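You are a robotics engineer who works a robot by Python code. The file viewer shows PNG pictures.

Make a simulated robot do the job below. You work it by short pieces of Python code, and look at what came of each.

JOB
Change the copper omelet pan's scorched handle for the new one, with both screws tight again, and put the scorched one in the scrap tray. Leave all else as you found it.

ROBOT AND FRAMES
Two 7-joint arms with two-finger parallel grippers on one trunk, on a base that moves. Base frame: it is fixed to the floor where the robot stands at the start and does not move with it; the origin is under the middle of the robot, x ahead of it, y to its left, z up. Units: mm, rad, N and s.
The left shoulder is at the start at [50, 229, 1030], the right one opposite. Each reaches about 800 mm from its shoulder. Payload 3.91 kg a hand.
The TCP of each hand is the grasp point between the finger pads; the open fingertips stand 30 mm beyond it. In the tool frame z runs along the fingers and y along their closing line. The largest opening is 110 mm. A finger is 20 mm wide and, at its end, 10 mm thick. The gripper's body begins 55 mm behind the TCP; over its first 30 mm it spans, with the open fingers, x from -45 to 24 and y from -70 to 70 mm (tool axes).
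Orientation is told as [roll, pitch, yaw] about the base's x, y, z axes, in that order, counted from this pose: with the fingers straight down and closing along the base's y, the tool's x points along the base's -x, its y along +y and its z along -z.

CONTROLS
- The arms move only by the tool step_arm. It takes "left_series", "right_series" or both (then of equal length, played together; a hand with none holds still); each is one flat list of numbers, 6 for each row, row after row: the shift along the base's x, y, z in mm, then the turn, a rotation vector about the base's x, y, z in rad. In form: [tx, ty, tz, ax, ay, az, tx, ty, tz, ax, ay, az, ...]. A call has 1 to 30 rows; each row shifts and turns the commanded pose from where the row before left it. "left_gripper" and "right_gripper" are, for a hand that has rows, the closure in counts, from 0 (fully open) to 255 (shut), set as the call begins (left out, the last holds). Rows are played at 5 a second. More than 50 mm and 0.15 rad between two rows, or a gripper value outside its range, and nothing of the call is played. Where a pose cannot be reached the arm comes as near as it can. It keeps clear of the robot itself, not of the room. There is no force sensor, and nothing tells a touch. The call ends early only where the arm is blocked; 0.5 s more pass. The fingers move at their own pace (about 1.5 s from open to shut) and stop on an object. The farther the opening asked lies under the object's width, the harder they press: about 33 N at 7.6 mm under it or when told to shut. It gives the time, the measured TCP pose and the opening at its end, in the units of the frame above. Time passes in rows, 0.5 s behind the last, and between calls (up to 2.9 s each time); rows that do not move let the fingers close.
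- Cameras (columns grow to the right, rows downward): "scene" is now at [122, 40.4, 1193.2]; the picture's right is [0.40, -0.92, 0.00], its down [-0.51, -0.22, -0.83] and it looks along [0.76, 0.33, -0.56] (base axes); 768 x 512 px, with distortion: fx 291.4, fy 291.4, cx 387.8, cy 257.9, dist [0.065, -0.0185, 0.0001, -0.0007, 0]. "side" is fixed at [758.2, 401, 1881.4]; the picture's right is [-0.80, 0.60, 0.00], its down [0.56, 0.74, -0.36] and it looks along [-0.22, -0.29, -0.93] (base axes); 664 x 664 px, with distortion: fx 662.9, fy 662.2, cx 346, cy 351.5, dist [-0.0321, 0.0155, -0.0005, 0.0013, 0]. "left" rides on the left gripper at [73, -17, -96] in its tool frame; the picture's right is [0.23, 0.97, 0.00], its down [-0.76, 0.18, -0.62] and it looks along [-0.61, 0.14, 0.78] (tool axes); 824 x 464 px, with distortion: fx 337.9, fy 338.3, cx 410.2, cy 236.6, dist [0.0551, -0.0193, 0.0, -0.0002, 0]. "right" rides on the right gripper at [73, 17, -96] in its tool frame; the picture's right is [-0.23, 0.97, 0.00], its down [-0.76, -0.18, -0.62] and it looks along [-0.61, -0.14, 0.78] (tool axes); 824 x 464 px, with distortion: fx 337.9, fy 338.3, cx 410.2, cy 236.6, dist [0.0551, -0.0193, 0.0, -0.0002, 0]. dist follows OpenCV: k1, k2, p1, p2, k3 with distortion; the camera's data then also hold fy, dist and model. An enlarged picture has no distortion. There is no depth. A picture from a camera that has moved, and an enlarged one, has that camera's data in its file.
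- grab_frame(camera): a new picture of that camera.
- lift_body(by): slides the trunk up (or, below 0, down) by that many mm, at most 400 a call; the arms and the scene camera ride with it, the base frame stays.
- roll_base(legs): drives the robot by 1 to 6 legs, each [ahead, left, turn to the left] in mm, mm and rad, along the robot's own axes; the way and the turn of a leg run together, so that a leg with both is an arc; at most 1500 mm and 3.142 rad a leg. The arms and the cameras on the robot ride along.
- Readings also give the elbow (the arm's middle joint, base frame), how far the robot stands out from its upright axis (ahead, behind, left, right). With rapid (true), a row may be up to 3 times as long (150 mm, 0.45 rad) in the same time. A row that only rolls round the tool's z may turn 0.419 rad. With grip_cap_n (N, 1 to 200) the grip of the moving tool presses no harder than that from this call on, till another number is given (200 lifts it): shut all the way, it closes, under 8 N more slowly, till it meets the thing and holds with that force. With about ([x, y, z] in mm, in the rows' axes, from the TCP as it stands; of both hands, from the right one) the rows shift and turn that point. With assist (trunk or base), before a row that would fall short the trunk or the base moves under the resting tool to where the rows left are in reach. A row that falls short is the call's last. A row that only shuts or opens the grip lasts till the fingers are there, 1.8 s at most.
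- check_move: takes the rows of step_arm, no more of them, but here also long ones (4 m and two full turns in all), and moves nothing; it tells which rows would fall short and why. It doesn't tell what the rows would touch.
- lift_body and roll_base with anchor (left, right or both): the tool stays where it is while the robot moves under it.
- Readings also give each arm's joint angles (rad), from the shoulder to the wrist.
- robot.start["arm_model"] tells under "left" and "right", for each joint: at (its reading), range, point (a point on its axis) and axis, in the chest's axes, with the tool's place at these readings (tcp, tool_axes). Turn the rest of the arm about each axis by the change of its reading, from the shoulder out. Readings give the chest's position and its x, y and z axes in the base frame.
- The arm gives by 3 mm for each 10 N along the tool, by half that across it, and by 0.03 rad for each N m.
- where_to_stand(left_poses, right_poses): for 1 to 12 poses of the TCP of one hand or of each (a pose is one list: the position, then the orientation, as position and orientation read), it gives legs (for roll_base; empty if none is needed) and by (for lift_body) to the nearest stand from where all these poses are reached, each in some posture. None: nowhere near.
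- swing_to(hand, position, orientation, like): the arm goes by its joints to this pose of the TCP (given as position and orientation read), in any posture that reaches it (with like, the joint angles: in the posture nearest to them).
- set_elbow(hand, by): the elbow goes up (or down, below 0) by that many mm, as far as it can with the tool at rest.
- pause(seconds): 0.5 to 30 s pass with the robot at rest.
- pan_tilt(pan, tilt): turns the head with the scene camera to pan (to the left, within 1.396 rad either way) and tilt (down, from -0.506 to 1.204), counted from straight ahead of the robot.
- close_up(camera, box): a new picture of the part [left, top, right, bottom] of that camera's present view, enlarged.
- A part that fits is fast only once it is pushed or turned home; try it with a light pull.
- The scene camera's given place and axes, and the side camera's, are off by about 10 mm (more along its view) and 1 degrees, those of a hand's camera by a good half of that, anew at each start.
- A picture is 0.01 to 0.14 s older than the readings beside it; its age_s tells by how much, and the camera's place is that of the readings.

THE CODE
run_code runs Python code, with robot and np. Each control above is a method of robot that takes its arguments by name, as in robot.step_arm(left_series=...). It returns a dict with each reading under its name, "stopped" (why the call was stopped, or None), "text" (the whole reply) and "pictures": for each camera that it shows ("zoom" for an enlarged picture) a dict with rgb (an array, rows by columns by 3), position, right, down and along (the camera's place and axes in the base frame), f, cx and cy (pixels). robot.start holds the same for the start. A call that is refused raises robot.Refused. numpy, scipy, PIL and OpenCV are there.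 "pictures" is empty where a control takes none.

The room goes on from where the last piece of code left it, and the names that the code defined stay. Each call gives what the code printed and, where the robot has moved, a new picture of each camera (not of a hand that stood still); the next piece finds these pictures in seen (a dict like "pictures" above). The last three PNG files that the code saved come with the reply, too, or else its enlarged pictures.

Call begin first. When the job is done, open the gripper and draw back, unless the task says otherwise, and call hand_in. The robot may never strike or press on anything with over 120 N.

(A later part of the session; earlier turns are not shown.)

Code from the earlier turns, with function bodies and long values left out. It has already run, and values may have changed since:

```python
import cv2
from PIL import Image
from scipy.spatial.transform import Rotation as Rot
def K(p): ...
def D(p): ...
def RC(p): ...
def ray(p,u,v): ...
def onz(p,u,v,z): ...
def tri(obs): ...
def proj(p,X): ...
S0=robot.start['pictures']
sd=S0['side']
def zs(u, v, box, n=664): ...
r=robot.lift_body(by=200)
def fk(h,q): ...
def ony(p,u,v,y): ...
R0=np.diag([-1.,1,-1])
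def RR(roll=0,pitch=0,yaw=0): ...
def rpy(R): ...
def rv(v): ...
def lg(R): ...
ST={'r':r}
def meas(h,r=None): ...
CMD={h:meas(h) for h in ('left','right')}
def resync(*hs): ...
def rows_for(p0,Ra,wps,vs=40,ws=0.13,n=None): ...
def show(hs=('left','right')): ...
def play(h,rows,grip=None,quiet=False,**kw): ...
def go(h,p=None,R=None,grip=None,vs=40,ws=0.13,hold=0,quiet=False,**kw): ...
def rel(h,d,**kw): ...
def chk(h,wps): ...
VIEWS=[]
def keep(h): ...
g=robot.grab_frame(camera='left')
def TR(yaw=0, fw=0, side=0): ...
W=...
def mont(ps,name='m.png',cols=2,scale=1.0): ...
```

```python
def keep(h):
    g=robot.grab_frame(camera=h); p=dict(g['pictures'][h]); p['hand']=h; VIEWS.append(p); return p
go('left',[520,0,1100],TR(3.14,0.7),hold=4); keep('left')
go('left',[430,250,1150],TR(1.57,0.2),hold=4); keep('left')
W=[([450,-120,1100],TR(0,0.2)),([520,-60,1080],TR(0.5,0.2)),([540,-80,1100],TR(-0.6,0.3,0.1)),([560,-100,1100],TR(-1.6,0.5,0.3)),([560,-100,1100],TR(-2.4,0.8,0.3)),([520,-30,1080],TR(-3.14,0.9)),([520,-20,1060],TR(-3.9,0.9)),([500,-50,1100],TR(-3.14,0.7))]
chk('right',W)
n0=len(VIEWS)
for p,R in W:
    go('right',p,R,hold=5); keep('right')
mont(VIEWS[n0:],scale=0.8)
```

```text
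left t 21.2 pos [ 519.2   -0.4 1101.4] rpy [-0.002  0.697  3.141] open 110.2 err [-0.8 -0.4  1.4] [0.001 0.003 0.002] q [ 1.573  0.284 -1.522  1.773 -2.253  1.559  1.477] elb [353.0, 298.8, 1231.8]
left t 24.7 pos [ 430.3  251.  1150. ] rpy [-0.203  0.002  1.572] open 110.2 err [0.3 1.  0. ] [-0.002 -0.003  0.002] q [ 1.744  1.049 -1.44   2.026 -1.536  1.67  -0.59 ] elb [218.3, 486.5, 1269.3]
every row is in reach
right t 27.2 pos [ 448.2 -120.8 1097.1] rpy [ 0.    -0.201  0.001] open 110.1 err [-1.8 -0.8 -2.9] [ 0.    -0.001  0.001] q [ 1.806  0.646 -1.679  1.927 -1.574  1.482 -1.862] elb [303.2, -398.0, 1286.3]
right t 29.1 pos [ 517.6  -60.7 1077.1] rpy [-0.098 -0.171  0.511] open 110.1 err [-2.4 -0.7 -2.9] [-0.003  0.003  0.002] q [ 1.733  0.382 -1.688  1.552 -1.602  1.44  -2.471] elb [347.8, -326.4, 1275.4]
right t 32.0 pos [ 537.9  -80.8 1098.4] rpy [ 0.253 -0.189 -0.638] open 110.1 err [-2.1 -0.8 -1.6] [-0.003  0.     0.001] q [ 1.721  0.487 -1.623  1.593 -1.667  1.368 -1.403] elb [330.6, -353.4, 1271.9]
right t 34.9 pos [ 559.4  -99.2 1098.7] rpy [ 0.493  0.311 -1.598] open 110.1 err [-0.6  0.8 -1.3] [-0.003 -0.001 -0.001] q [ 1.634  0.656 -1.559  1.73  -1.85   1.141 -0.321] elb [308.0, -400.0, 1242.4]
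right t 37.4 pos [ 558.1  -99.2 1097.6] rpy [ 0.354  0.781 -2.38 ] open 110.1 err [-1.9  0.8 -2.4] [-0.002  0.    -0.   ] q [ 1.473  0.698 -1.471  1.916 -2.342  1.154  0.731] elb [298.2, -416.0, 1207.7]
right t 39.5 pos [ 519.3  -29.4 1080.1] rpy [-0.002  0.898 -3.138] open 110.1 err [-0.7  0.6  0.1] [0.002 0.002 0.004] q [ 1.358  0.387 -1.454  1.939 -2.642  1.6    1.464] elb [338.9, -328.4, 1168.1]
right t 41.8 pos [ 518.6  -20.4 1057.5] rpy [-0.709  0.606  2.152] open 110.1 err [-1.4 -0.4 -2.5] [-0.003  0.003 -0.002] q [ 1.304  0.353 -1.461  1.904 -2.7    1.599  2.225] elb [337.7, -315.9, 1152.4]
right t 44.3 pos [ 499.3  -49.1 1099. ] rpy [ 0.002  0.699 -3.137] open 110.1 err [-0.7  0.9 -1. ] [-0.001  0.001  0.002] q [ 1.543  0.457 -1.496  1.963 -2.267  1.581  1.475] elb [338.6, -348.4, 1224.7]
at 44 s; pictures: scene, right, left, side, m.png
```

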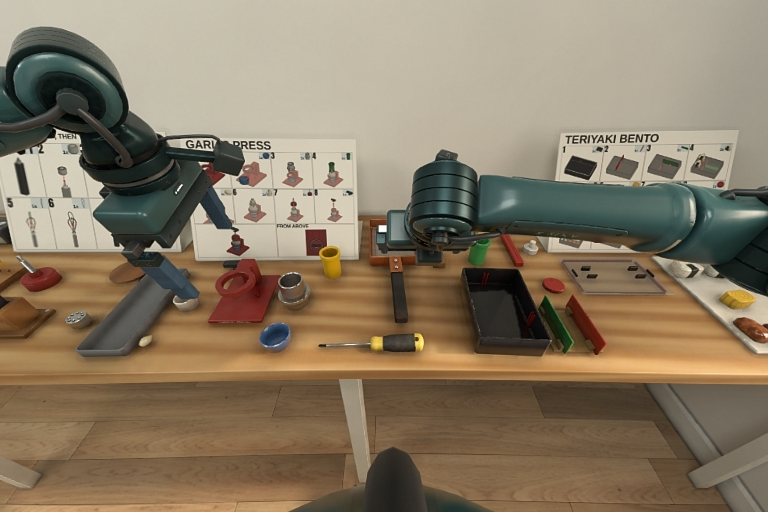

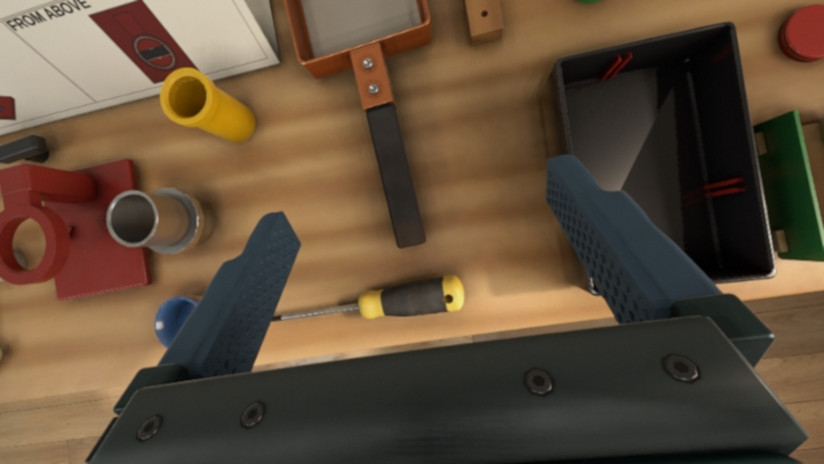

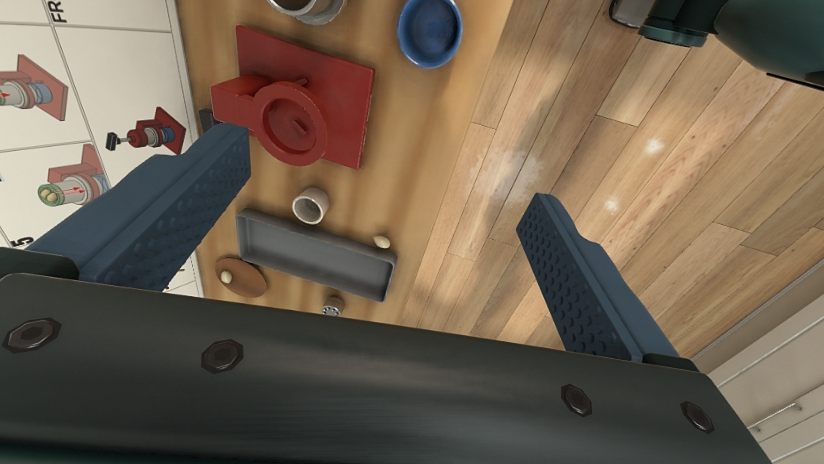

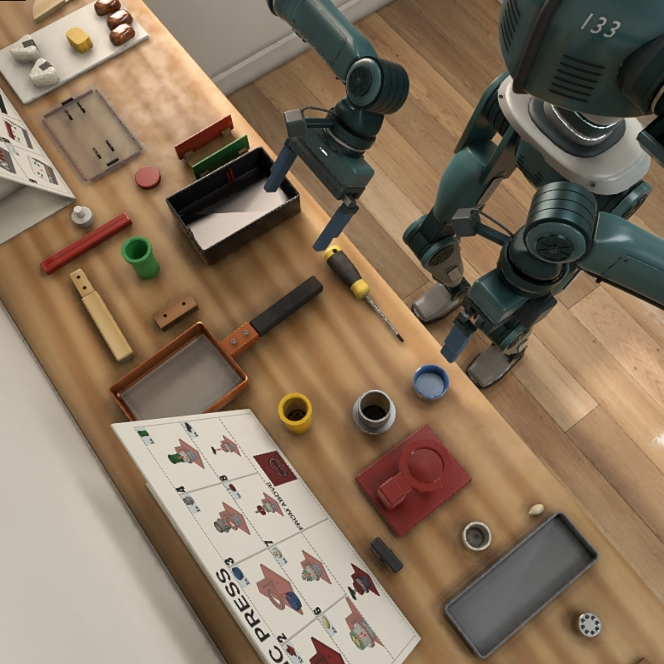

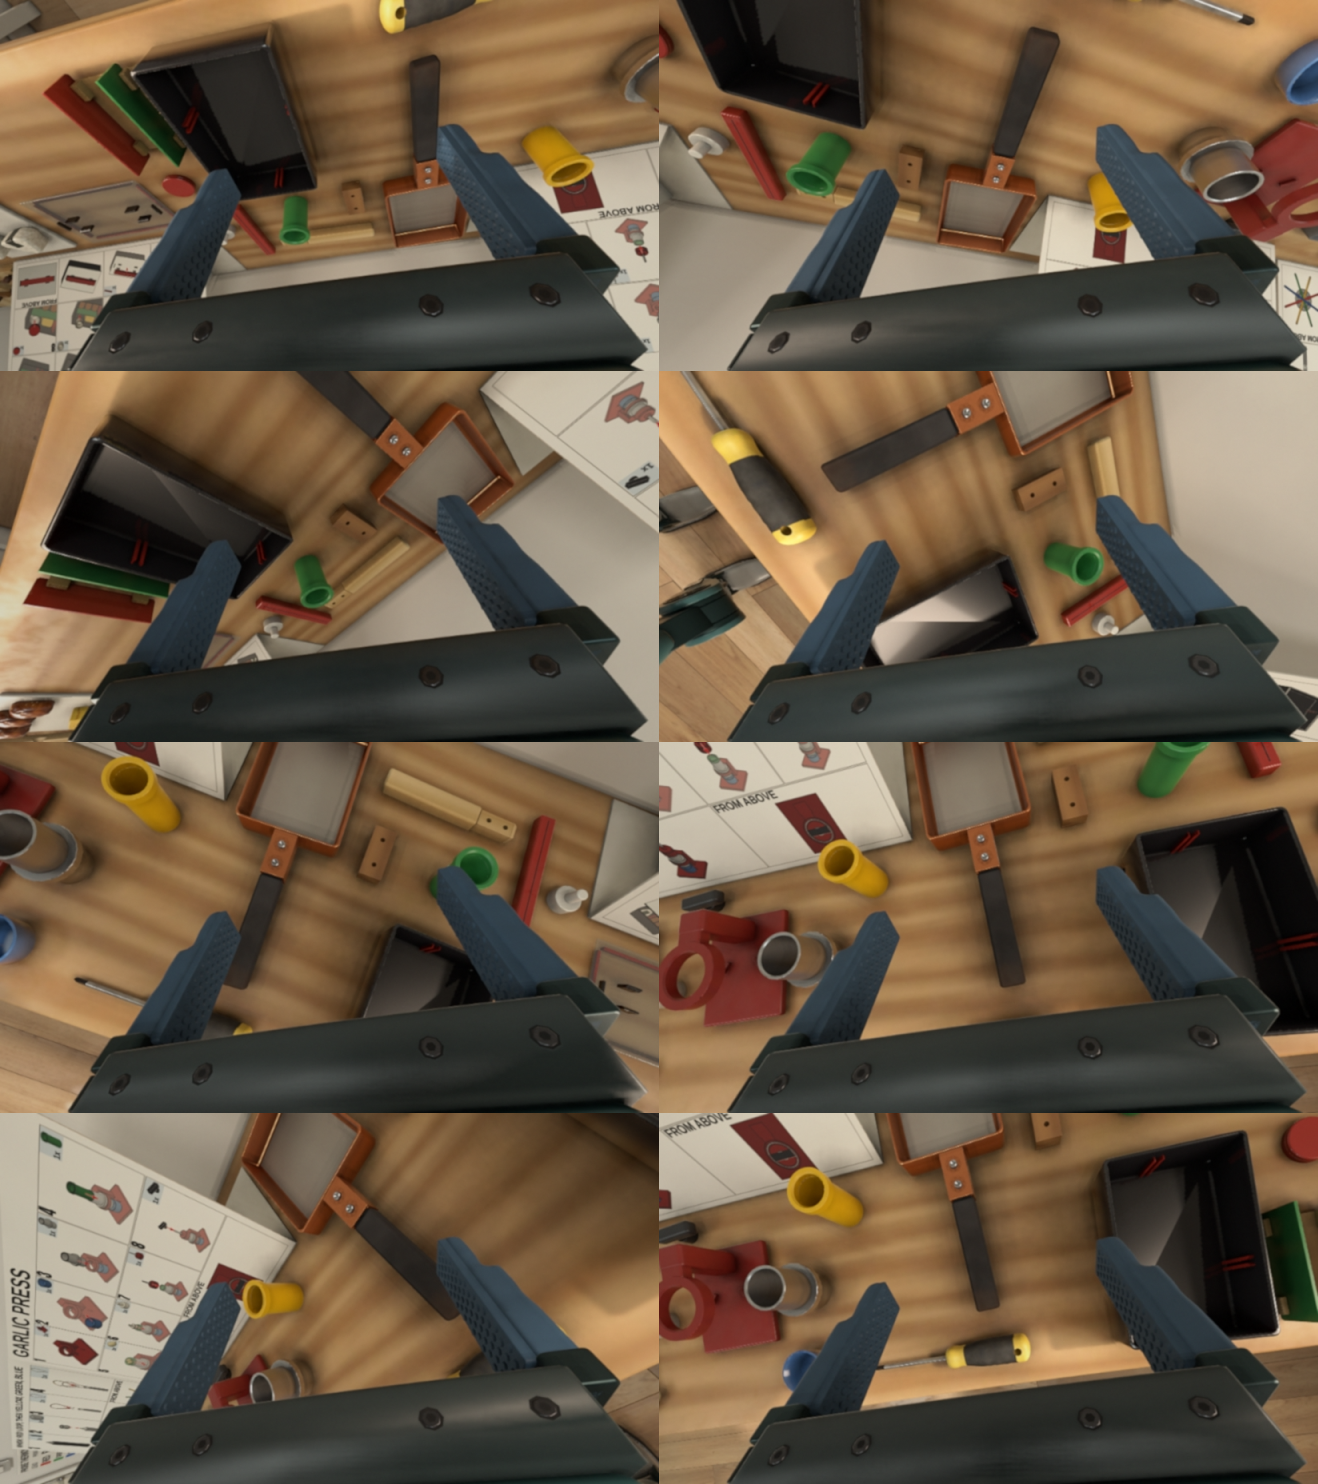

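```python
from scipy.optimize import least_squares
CAL={k:np.zeros(6) for k in ('left','right','side','scene')}
def cor(p,cam=None,c=None):
    cam=cam or p.get('hand'); c=CAL[cam] if c is None else c
    R=RC(p); u,_,vt=np.linalg.svd(R); R=u@vt
    q=dict(p); q['position']=np.array(p['position'],float)+R@c[:3]; R=R@rv(c[3:])
    q['right'],q['down'],q['along']=R.T; return q
def rect(p,c,e1,e2,half,res=0.5,interp=cv2.INTER_CUBIC):
    h1,h2=(half,half) if np.isscalar(half) else half
    a=np.arange(-h1,h1+1e-6,res);b=np.arange(-h2,h2+1e-6,res);A,B=np.meshgrid(a,b)
    X=np.array(c,float)+A.reshape(-1,1)*np.array(e1,float)+B.reshape(-1,1)*np.array(e2,float)
    uv=proj(p,X).astype(np.float32).reshape(len(b),len(a),2)
    return cv2.remap(np.asarray(p['rgb']),uv[...,0],uv[...,1],interp,borderMode=cv2.BORDER_CONSTANT)
EX=np.array([1.,0,0]);EY=np.array([0,1.,0]);EZ=np.array([0,0,1.])
sdv=dict(S0['side']);sdv['hand']='side'
for h in ('left','right'):
    p=dict(S0[h]);p['hand']=h;VIEWS.append(p)
VIEWS.append(sdv)
p=dict(S0['scene']);p['hand']='scene';VIEWS.append(p)
bu=np.array([856.5-705.2,0,1141.7-888.6]);bu/=np.linalg.norm(bu);b0=np.array([705.2,79.5,888.6])
PT={'s1':([646,-19,924],-EY,-EX,9),'s2':([669,-18,924],-EY,-EX,9),'b1':([692.6,-125,905],-EY,-EX,10),'b2':([726,-126,905],-EY,-EX,10),
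 'h1':(onz(sd,79,278,900),-EY,-EX,8),'h2':(onz(sd,85,288,900),-EY,-EX,8),'yel':([656,139.6,951],-EY,-EX,20),'grn':([706.4,-226.3,952.7],-EY,-EX,21),'stl':(onz(sd,375,406,945),-EY,-EX,22),'disc':(onz(sd,148,177,895),-EY,-EX,22)}
def onpl(p,u,v,c,n):
    o,d=ray(p,u,v);return o+d*((c-o)@n)/(d@n)
bn=np.cross(EY,bu)
for i,(u,v) in enumerate([(275,468),(226,446),(268,505),(364,580),(300,512),(312,567),(245,417)]):
    PT['B%d'%i]=(onpl(sd,u,v,b0,bn),-EY,-bu,20)
ims=[]
for k,(c,e1,e2,hf) in PT.items():
    for p in VIEWS:
        ims.append(rect(cor(p),c,e1,e2,hf+12,res=(hf+12)/30)[:60,:60])
mont(ims,cols=len(VIEWS));print(len(VIEWS),[p['hand'][0] for p in VIEWS],list(PT))
```

```text
23 ['l', 'r', 'l', 'l', 'l', 'l', 'l', 'l', 'l', 'l', 'l', 'r', 'r', 'r', 'r', 'r', 'r', 'r', 'r', 'l', 'r', 's', 's'] ['s1', 's2', 'b1', 'b2', 'h1', 'h2', 'yel', 'grn', 'stl', 'disc', 'B0', 'B1', 'B2', 'B3', 'B4', 'B5', 'B6']
at 44 s; pictures: m.png
```

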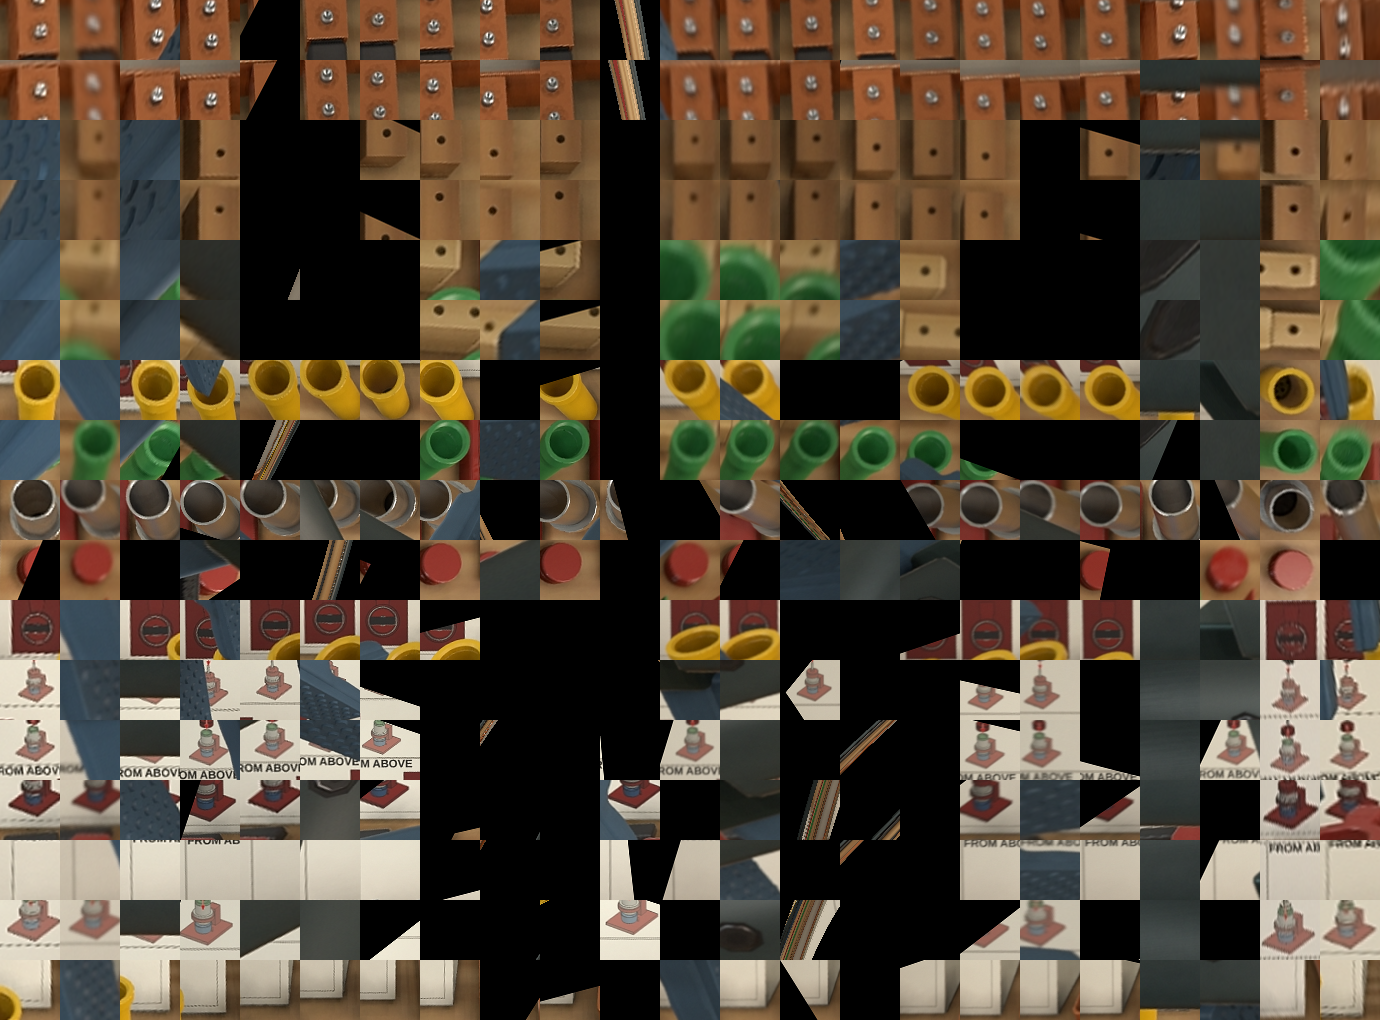

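```python
PT2={'sock':[np.array([658,-18,922.]),-EY,-EX,(10,18),21],'b1':[np.array([694,-126,907.]),-EY,-EX,(9,9),21],'b2':[np.array([727,-126,907.]),-EY,-EX,(9,9),21],
 'h':[(PT['h1'][0]+PT['h2'][0])/2,-EY,-EX,(16,8),21],'yel':[np.array(PT['yel'][0]),-EY,-EX,(20,20),7],'grn':[np.array(PT['grn'][0]),-EY,-EX,(20,20),7],'disc':[PT['disc'][0],-EY,-EX,(22,22),7]}
for k in ('B0','B1','B2','B3','B5'): PT2[k]=[PT[k][0],-EY,-bu,(20,20),21]
PT2['B6']=[b0+bu*12+EY*12,-EY,-bu,(11,11),4]
def gray(a): return cv2.GaussianBlur(cv2.cvtColor(a,cv2.COLOR_RGB2GRAY).astype(np.float32),(0,0),1.5)
def subpk(m):
    j,i=np.unravel_index(np.argmax(m),m.shape)
    if not(0<i<m.shape[1]-1 and 0<j<m.shape[0]-1): return i,j,-1
    f=lambda a,b,c:0.5*(a-c)/(a-2*b+c)
    return i+f(*m[j,i-1:i+2]),j+f(*m[j-1:j+2,i]),m[j,i]
def vis(p,X):
    c=(X-p['position'])@RC(p)
    if c[2]<10 or abs(c[0]/c[2])>1.35 or abs(c[1]/c[2])>0.9: return False
    u,v=proj(p,X)[0];H,Wd=p['rgb'].shape[:2]
    return 8<u<Wd-8 and 8<v<H-8
def match(sr,thr):
    obs=[]
    for k,(c,e1,e2,hf,ri) in PT2.items():
        T=gray(rect(cor(VIEWS[ri]),c,e1,e2,hf))
        for vi,p in enumerate(VIEWS):
            q=cor(p)
            if not vis(q,c): continue
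            I=gray(rect(q,c,e1,e2,(hf[0]+sr,hf[1]+sr)))
            i,j,s=subpk(cv2.matchTemplate(I,T,cv2.TM_CCOEFF_NORMED))
            if s>thr:
                X=c+e1*(i*0.5-sr)+e2*(j*0.5-sr); obs.append((k,vi,proj(q,X)[0]))
    return obs
def ba(obs):
    ks=list(PT2);cams=list(CAL);nv=len(VIEWS)
    x0=np.r_[np.ravel([CAL[c] for c in cams]),np.ravel([PT2[k][0] for k in ks]),np.zeros(6*nv)]
    byv={}
    for k,vi,uv in obs: byv.setdefault(vi,[]).append((ks.index(k),uv))
    def f(x,det=False):
        C=x[:24].reshape(4,6);P=x[24:24+3*len(ks)].reshape(-1,3);E=x[24+3*len(ks):].reshape(nv,6);res=[]
        for vi,l in byv.items():
            p=VIEWS[vi];q=cor(p,c=C[cams.index(p['hand'])]+E[vi])
            res.append((proj(q,P[[a for a,_ in l]])-np.array([b for _,b in l])).ravel()/0.4)
        res=np.concatenate(res)
        if det: return res*0.4,E
        return np.r_[res,(C/np.array([8,8,8,.015,.015,.015])).ravel(),(E/np.array([.35,.35,.35,.001,.001,.001])).ravel()]
    s=least_squares(f,x0,loss='soft_l1',x_scale='jac',max_nfev=40)
    for i,c in enumerate(cams): CAL[c]=s.x[6*i:6*i+6]
    for i,k in enumerate(ks): PT2[k][0]=s.x[24+3*i:27+3*i]
    e,E=f(s.x,True);cov=np.linalg.inv(s.jac.T@s.jac);sg=np.sqrt(np.diag(cov))
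    print('n',len(obs),'med',np.median(abs(e)),'max',abs(e).max(),'E',E.std(0)*[1,1,1,1e3,1e3,1e3]);return sg
for sr,thr in ((12,0.75),(4,0.75),(3,0.8)):
    obs=match(sr,thr);sg=ba(obs)
for i,c in enumerate(CAL): print(c,CAL[c]*[1,1,1,1e3,1e3,1e3],sg[6*i:6*i+6]*[1,1,1,1e3,1e3,1e3])
for k in PT2: print(k,PT2[k][0],sum(o[0]==k for o in obs))
ims=[]
for k,(c,e1,e2,hf,ri) in PT2.items():
    for p in VIEWS: ims.append(rect(cor(p),c,e1,e2,24,res=24/30)[:60,:60])
mont(ims,cols=len(VIEWS))
```

```text
n 71 med 0.0811320642303599 max 10.011530186530251 E [0.149 0.226 0.168 1.184 1.644 0.276]
code12:45: RuntimeWarning: invalid value encountered in sqrt
  e,E=f(s.x,True);cov=np.linalg.inv(s.jac.T@s.jac);sg=np.sqrt(np.diag(cov))
n 100 med 0.1060872087020357 max 1.0100462656280342 E [0.141 0.27  0.135 0.825 0.565 0.485]
n 94 med 0.10243023485051594 max 1.1231960887502055 E [0.129 0.253 0.123 0.808 0.508 0.24 ]
left [ 4.654  2.353  9.005  3.496  8.435 -2.831] [0.678 0.842 1.09  1.739 1.748 1.575]
right [-1.646 -5.995 -2.691 -1.728  6.684 -4.715] [0.491 0.876 1.146 1.723 1.026 1.549]
side [-0.64   3.471 -1.922 -4.628 -3.826 -4.161] [3.916 4.288 2.696 4.355 3.988 2.741]
scene [ 0.846  3.83  -3.274  8.085 -5.632 -0.959] [4.697 6.234 2.191 8.748 6.578 4.241]
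sock [673.001  11.419 977.981] 1
b1 [ 703.832 -124.557  898.521] 14
b2 [ 737.507 -124.566  898.593] 13
h [ 818.4   -259.886  898.402] 5
yel [650.472 131.021 949.096] 13
grn [ 704.453 -232.61   948.713] 3
disc [ 611.459 -398.178  884.538] 4
B0 [734.991 193.539 927.111] 3
B1 [773.472 142.853 991.963] 4
B2 [772.415 242.635 992.871] 7
B3 [724.543 392.969 915.047] 7
B5 [771.751 341.192 994.378] 6
B6 [713.501  98.056 887.561] 14
at 44 s; pictures: m.png
```

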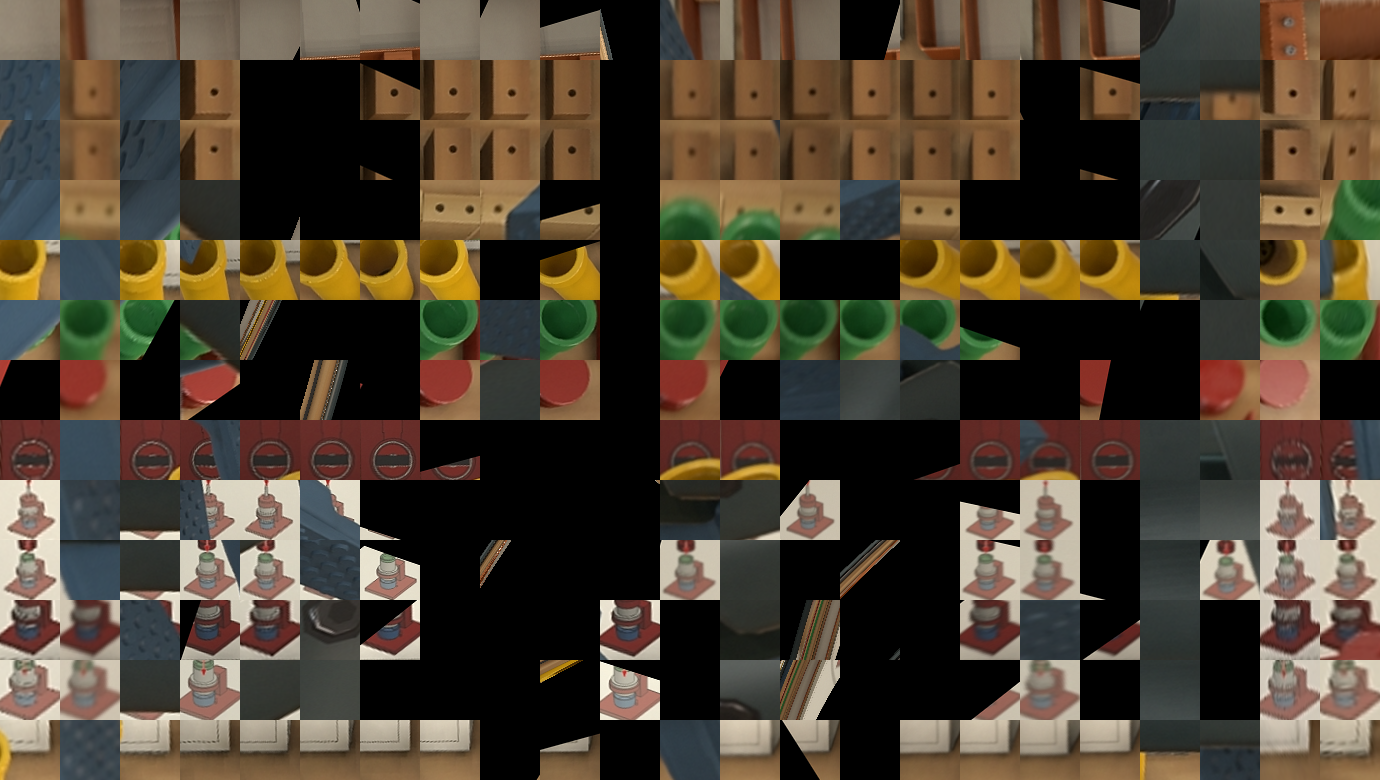

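```python
PT2['sock']=[np.array([662,-18,915.]),-EY,-EX,(10,18),15]
for sr,thr in ((8,0.6),(3,0.65),(3,0.7)):
    obs=match(sr,thr);sg=ba(obs)
for i,c in enumerate(CAL): print(c,CAL[c]*[1,1,1,1e3,1e3,1e3],sg[6*i:6*i+6]*[1,1,1,1e3,1e3,1e3])
for k in PT2: print(k,PT2[k][0],sum(o[0]==k for o in obs))
from PIL import ImageDraw
def grid(p,c,e1,e2,half,res,step=10,raw=False):
    im=Image.fromarray(rect(p if raw else cor(p),c,e1,e2,half,res));d=ImageDraw.Draw(im,'RGBA')
    h1,h2=(half,half) if np.isscalar(half) else half
    c=np.array(c,float);a0=c@e1;b0_=c@e2;s1=np.sign(np.sum(e1));s2=np.sign(np.sum(e2))
    for a in np.arange(np.ceil((a0-h1)/step)*step,a0+h1,step):
        x=(a-a0+h1)/res;d.line([x,0,x,im.size[1]],fill=(0,255,255,60));d.text((x+1,0),'%g'%(a*s1),fill=(255,255,255,255))
    for b in np.arange(np.ceil((b0_-h2)/step)*step,b0_+h2,step):
        y=(b-b0_+h2)/res;d.line([0,y,im.size[0],y],fill=(0,255,255,60));d.text((0,y),'%g'%(b*s2),fill=(255,255,255,255))
    return np.array(im)
mont([grid(VIEWS[i],[450,30,890],-EY,-EX,(125,30),0.2) for i in (0,18,19,21)],cols=1)
```

```text
n 125 med 0.11657181910354097 max 2.2208706070238122 E [0.151 0.29  0.187 1.096 0.623 0.315]
n 117 med 0.10470595760546075 max 1.092210729250212 E [0.145 0.3   0.141 0.796 0.587 0.461]
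n 115 med 0.1127071052379307 max 1.0420422151241837 E [0.147 0.276 0.122 0.771 0.586 0.481]
left [ 4.27   2.269  8.813  3.006  9.34  -2.885] [0.566 0.777 1.041 1.596 1.477 1.463]
right [-1.88  -6.002 -3.507 -2.316  6.99  -4.149] [0.412 0.761 1.082 1.488 0.894 1.41 ]
side [-0.398  2.403 -3.021 -5.673 -3.889 -4.058] [3.797 4.018 2.628 4.087 3.865 2.657]
scene [-1.485  2.626 -3.839  6.748 -3.206  0.237] [4.304 5.864 2.147 8.227 6.158 3.982]
sock [663.023 -17.269 916.603] 13
b1 [ 704.388 -124.012  898.552] 15
b2 [ 738.398 -124.247  898.555] 13
h [ 819.131 -259.846  898.41 ] 5
yel [648.532 132.686 949.466] 15
grn [ 701.03  -232.747  949.206] 4
disc [ 608.763 -395.04   884.199] 4
B0 [734.968 193.546 927.252] 6
B1 [773.676 142.948 992.349] 4
B2 [772.561 242.996 993.289] 8
B3 [724.243 393.441 914.651] 7
B5 [772.101 341.409 995.197] 6
B6 [712.791  95.205 886.446] 15
at 44 s; pictures: m.png
```

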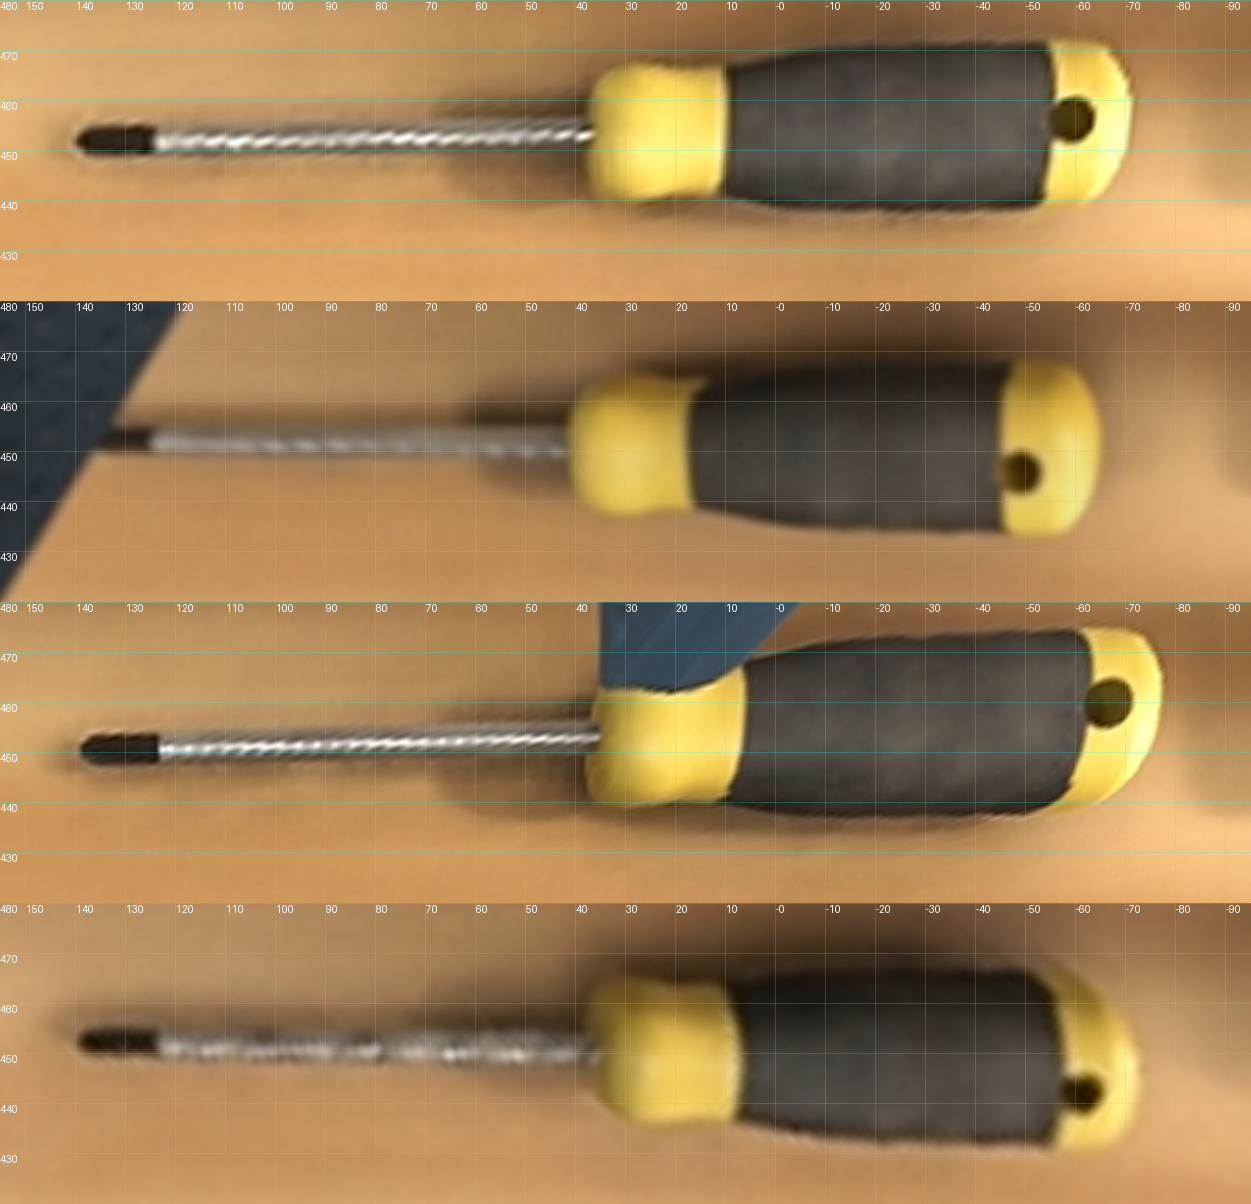

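```python
def hp(a):
    g=cv2.cvtColor(a,cv2.COLOR_RGB2GRAY).astype(np.float32);g=cv2.GaussianBlur(g,(0,0),1.5)-cv2.GaussianBlur(g,(0,0),10);return (g-g.mean())/g.std()
for c,vs in (([550,60,0],(2,3,5,7,15,16,18)),([570,-85,0],(6,7,9,11,12,14,15,16,18))):
    out=[]
    for z in np.arange(870,892,1.):
        I=[hp(rect(cor(VIEWS[i]),[c[0],c[1],z],-EY,-EX,(22,45),1.0)) for i in vs]
        out.append(np.median([np.mean(I[a]*I[b]) for a in range(len(I)) for b in range(a)]))
    print(np.arange(870,892)[np.argmax(out)],np.round(out,2))
go('right',[400,-220,1130],TR(-1.57,0,0.3),hold=2)
RL=TR(np.pi/2,0,-0.4)
go('left',[452,60,1010],RL,hold=4,grip=100)
p=keep('left')
```

```text
873 [0.33 0.39 0.46 0.47 0.44 0.41 0.38 0.35 0.35 0.36 0.36 0.36 0.37 0.37 0.38 0.38 0.39 0.4  0.4  0.42 0.43 0.44]
882 [0.89 0.9  0.91 0.92 0.93 0.94 0.94 0.94 0.94 0.95 0.94 0.95 0.95 0.94 0.94 0.93 0.91 0.89 0.86 0.82 0.82 0.82]
right t 47.4 pos [ 398.7 -221.  1128.3] rpy [ 0.006  0.305 -1.566] open 110.1 err [-1.3 -1.  -1.7] [ 0.005 -0.005  0.002] q [ 1.566  1.11  -1.316  2.018 -1.283  1.55  -0.637] elb [205.5, -493.4, 1239.2]
left t 49.5 pos [ 452.2   59.7 1009.9] rpy [0.    0.395 1.573] open 66.4 err [ 0.2 -0.3 -0.1] [0.005 0.    0.002] q [ 1.353  0.632 -1.443  1.778 -1.574  1.246 -0.459] elb [304.5, 393.6, 1179.4]
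at 50 s; pictures: scene, right, left, side
```

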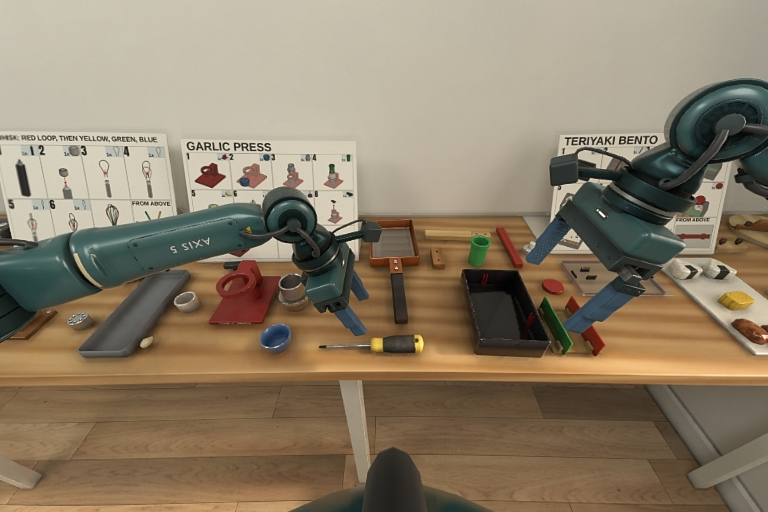

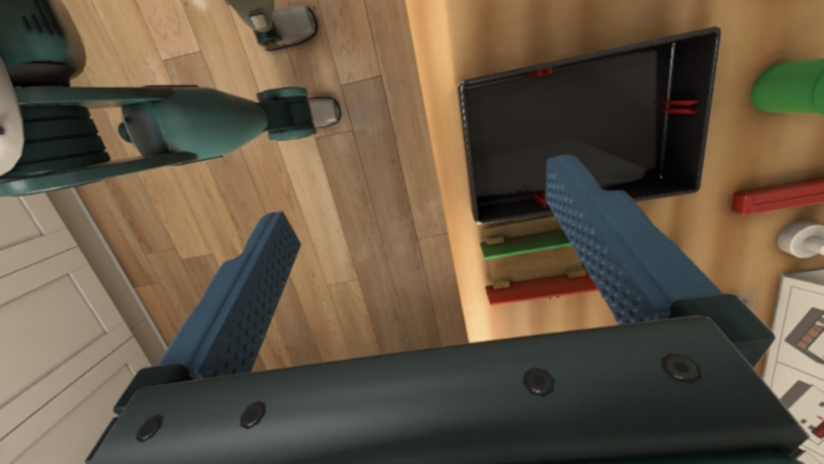

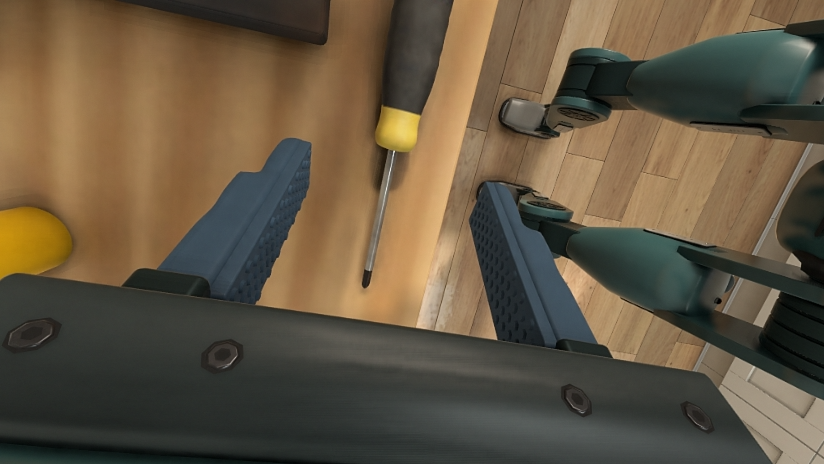

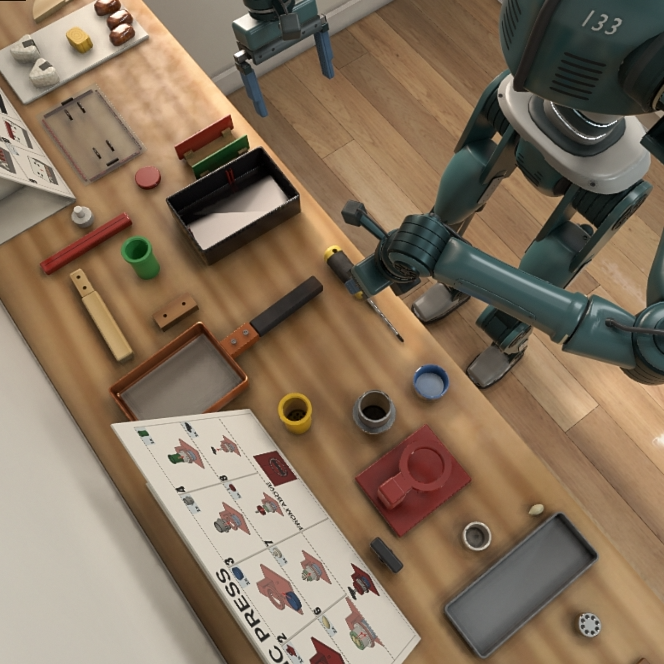

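```python
def now():
    r=robot.pause(seconds=0.5);ST['r']=r;return r
def goc(h,p=None,R=None,tol=0.5,it=2,quiet=False,**kw):
    p=CMD[h][0] if p is None else np.array(p,float);R=CMD[h][1] if R is None else R
    kw.setdefault('hold',2)
    go(h,p,R,quiet=True,**kw)
    for i in range(it):
        now();pm,Rm=meas(h);e=p-pm;w=lg(R@Rm.T)
        if np.linalg.norm(e)<tol and np.linalg.norm(w)<0.003: break
        if np.linalg.norm(e)>8: print('big error',e);break
        go(h,CMD[h][0]+e,rv(w)@CMD[h][1],quiet=True,hold=2)
    if not quiet:
        pm,Rm=meas(h);print(h,'t',ST['r']['t'],'at',pm,'miss',pm-p,lg(Rm@R.T),'open',ST['r'][h+'_opening'],'q',np.array(ST['r'][h+'_joint angles']))
RL=TR(np.pi/2,0,-0.04)
goc('left',[452.5,24,960],RL,grip=125)
pa=keep('left')
goc('left',[452.5,24,925],RL,vs=12)
pb=keep('left')
mont([grid(p,[452,20,894],-EY,-EX,(100,40),0.2) for p in (pa,pb)],cols=1)
```

```text
left t 53.2 at [450.6  23.4 961.7] miss [-1.9 -0.6  1.7] [ 0.002 -0.001  0.   ] open 56.8 q [ 1.403  0.328 -1.616  1.593 -1.724  1.44  -0.295]
left t 56.7 at [453.   22.9 926.2] miss [ 0.5 -1.1  1.2] [ 0.002 -0.001  0.002] open 56.8 q [ 1.347  0.314 -1.651  1.546 -1.773  1.382 -0.314]
at 57 s; pictures: scene, left, side, m.png
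```

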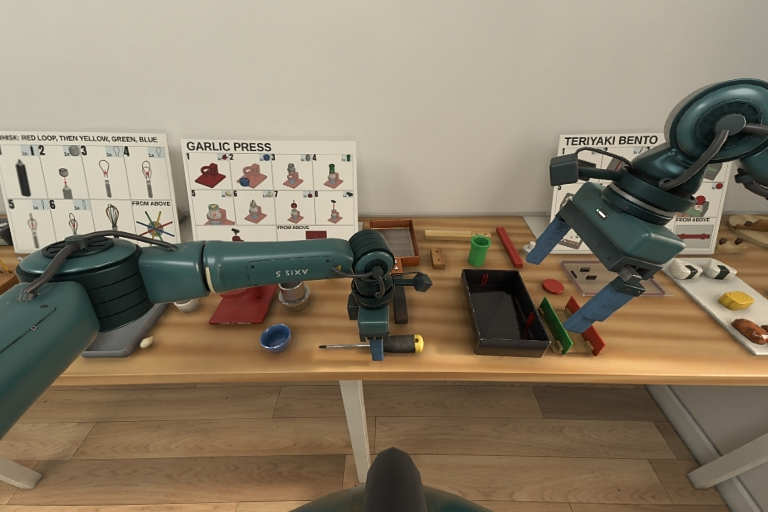

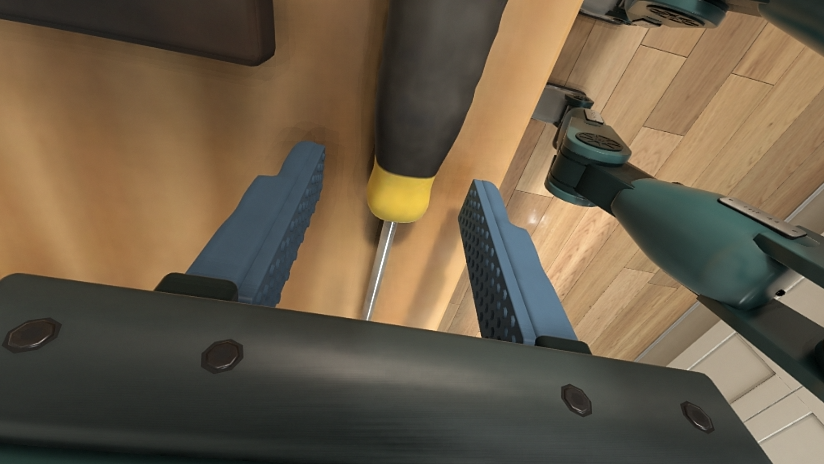

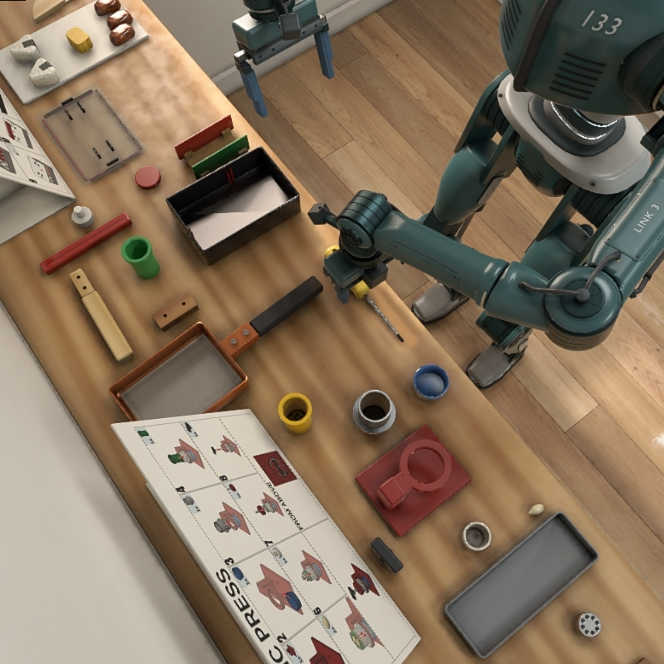

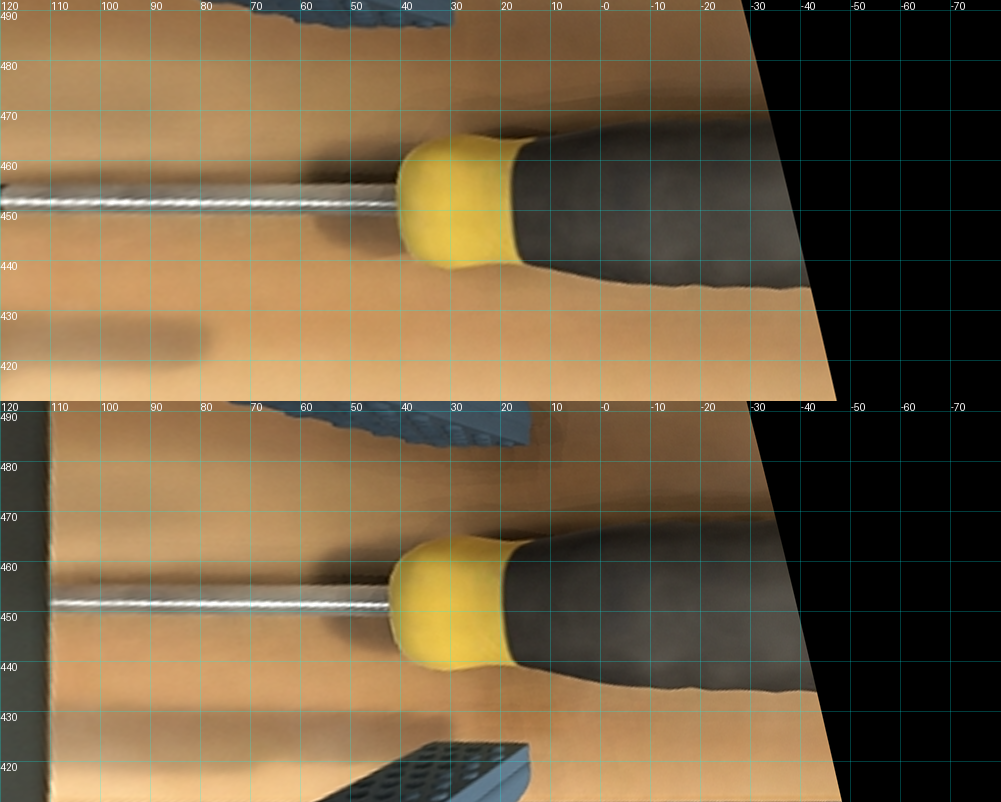

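```python
def rep(h,tag=''):
    p,R=meas(h);print(tag,ST['r']['t'],'cmd',CMD[h][0],'meas',p,'d',p-CMD[h][0],lg(R@CMD[h][1].T)*1e3,'chest',ST['r']['chest position'])
rep('left')
for i in range(3): now();rep('left','pause')
for d in ([1,0,0],[1,0,0],[-1,0,0],[-1,0,0],[0,-1,0],[0,-1,0],[0,-1,0],[0,1,0],[0,0,-1],[0,0,-1],[0,0,1]):
    rel('left',d,hold=1,quiet=True);rep('left',str(d))
    now();rep('left','   pause')
```

```text
56.7 cmd [454.4  24.1 926. ] meas [453.   22.9 926.2] d [-1.4 -1.2  0.2] [ 6.002 -2.993  4.728] chest [0.0, -0.5, 1233.7]
pause 57.2 cmd [454.4  24.1 926. ] meas [452.9  22.8 926.3] d [-1.5 -1.3  0.3] [ 5.999 -2.999  2.728] chest [0.0, -0.5, 1233.7]
pause 57.7 cmd [454.4  24.1 926. ] meas [452.9  22.8 926.2] d [-1.5 -1.3  0.2] [ 5.999 -2.999  2.728] chest [0.0, -0.5, 1233.7]
pause 58.2 cmd [454.4  24.1 926. ] meas [452.9  22.9 926.2] d [-1.5 -1.2  0.2] [ 6.002 -2.993  4.728] chest [0.0, -0.5, 1233.7]
[1, 0, 0] 58.7 cmd [455.4  24.1 926. ] meas [455.   24.4 926.3] d [-0.4  0.3  0.3] [ 5.999 -2.999  2.728] chest [0.0, -0.5, 1233.7]
   pause 59.2 cmd [455.4  24.1 926. ] meas [455.   24.3 926.4] d [-0.4  0.2  0.4] [ 5.999 -2.999  2.728] chest [0.0, -0.5, 1233.7]
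[1, 0, 0] 59.8 cmd [456.4  24.1 926. ] meas [455.9  24.8 925. ] d [-0.5  0.7 -1. ] [ 5.999 -2.999  2.728] chest [0.0, -0.5, 1233.7]
   pause 60.3 cmd [456.4  24.1 926. ] meas [455.9  24.8 925. ] d [-0.5  0.7 -1. ] [ 5.999 -2.999  2.728] chest [0.0, -0.5, 1233.7]
[-1, 0, 0] 60.8 cmd [455.4  24.1 926. ] meas [454.2  25.2 926.8] d [-1.2  1.1  0.8] [ 6.002 -2.993  4.728] chest [0.0, -0.5, 1233.7]
   pause 61.3 cmd [455.4  24.1 926. ] meas [454.3  25.1 926.9] d [-1.1  1.   0.9] [ 6.002 -2.993  4.728] chest [0.0, -0.5, 1233.7]
[-1, 0, 0] 61.8 cmd [454.4  24.1 926. ] meas [454.2  25.  926.8] d [-0.2  0.9  0.8] [ 6.002 -2.993  4.728] chest [0.0, -0.5, 1233.7]
   pause 62.3 cmd [454.4  24.1 926. ] meas [454.2  25.  926.8] d [-0.2  0.9  0.8] [ 5.999 -2.999  2.728] chest [0.0, -0.5, 1233.7]
[0, -1, 0] 62.9 cmd [454.4  23.1 926. ] meas [454.8  22.8 927.5] d [ 0.4 -0.3  1.5] [ 5.999 -2.999  2.728] chest [0.0, -0.5, 1233.7]
   pause 63.4 cmd [454.4  23.1 926. ] meas [454.8  22.8 927.5] d [ 0.4 -0.3  1.5] [ 5.999 -2.999  2.728] chest [0.0, -0.5, 1233.7]
[0, -1, 0] 63.9 cmd [454.4  22.1 926. ] meas [454.5  22.4 925.6] d [ 0.1  0.3 -0.4] [ 5.999 -2.999  2.728] chest [0.0, -0.5, 1233.6]
   pause 64.4 cmd [454.4  22.1 926. ] meas [454.5  22.5 925.5] d [ 0.1  0.4 -0.5] [ 5.999 -2.999  2.728] chest [0.0, -0.5, 1233.7]
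[0, -1, 0] 64.9 cmd [454.4  21.1 926. ] meas [453.1  22.2 927.1] d [-1.3  1.1  1.1] [ 5.999 -2.999  2.728] chest [0.0, -0.5, 1233.7]
   pause 65.4 cmd [454.4  21.1 926. ] meas [453.1  22.2 927. ] d [-1.3  1.1  1. ] [ 5.999 -2.999  2.728] chest [0.0, -0.5, 1233.7]
[0, 1, 0] 65.9 cmd [454.4  22.1 926. ] meas [454.7  22.4 925.9] d [ 0.3  0.3 -0.1] [ 6.002 -2.993  4.728] chest [0.0, -0.5, 1233.7]
   pause 66.4 cmd [454.4  22.1 926. ] meas [454.7  22.4 925.9] d [ 0.3  0.3 -0.1] [ 6.002 -2.993  4.728] chest [0.0, -0.5, 1233.7]
[0, 0, -1] 67.0 cmd [454.4  22.1 925. ] meas [453.   21.8 924. ] d [-1.4 -0.3 -1. ] [ 6.002 -2.993  4.728] chest [0.0, -0.5, 1233.7]
   pause 67.5 cmd [454.4  22.1 925. ] meas [452.9  21.7 923.9] d [-1.5 -0.4 -1.1] [ 6.002 -2.993  4.728] chest [0.0, -0.5, 1233.7]
[0, 0, -1] 67.9 cmd [454.4  22.1 924. ] meas [454.   21.9 922.5] d [-0.4 -0.2 -1.5] [ 5.999 -2.999  2.728] chest [0.0, -0.5, 1233.6]
   pause 68.4 cmd [454.4  22.1 924. ] meas [453.9  21.9 922.4] d [-0.5 -0.2 -1.6] [ 5.999 -2.999  2.728] chest [0.0, -0.5, 1233.7]
[0, 0, 1] 68.9 cmd [454.4  22.1 925. ] meas [453.8  20.3 924.1] d [-0.6 -1.8 -0.9] [ 5.999 -2.999  2.728] chest [0.0, -0.5, 1233.7]
   pause 69.4 cmd [454.4  22.1 925. ] meas [453.8  20.4 924.1] d [-0.6 -1.7 -0.9] [ 6.002 -2.993  4.728] chest [0.0, -0.5, 1233.7]
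at 69 s; pictures: scene, side
```

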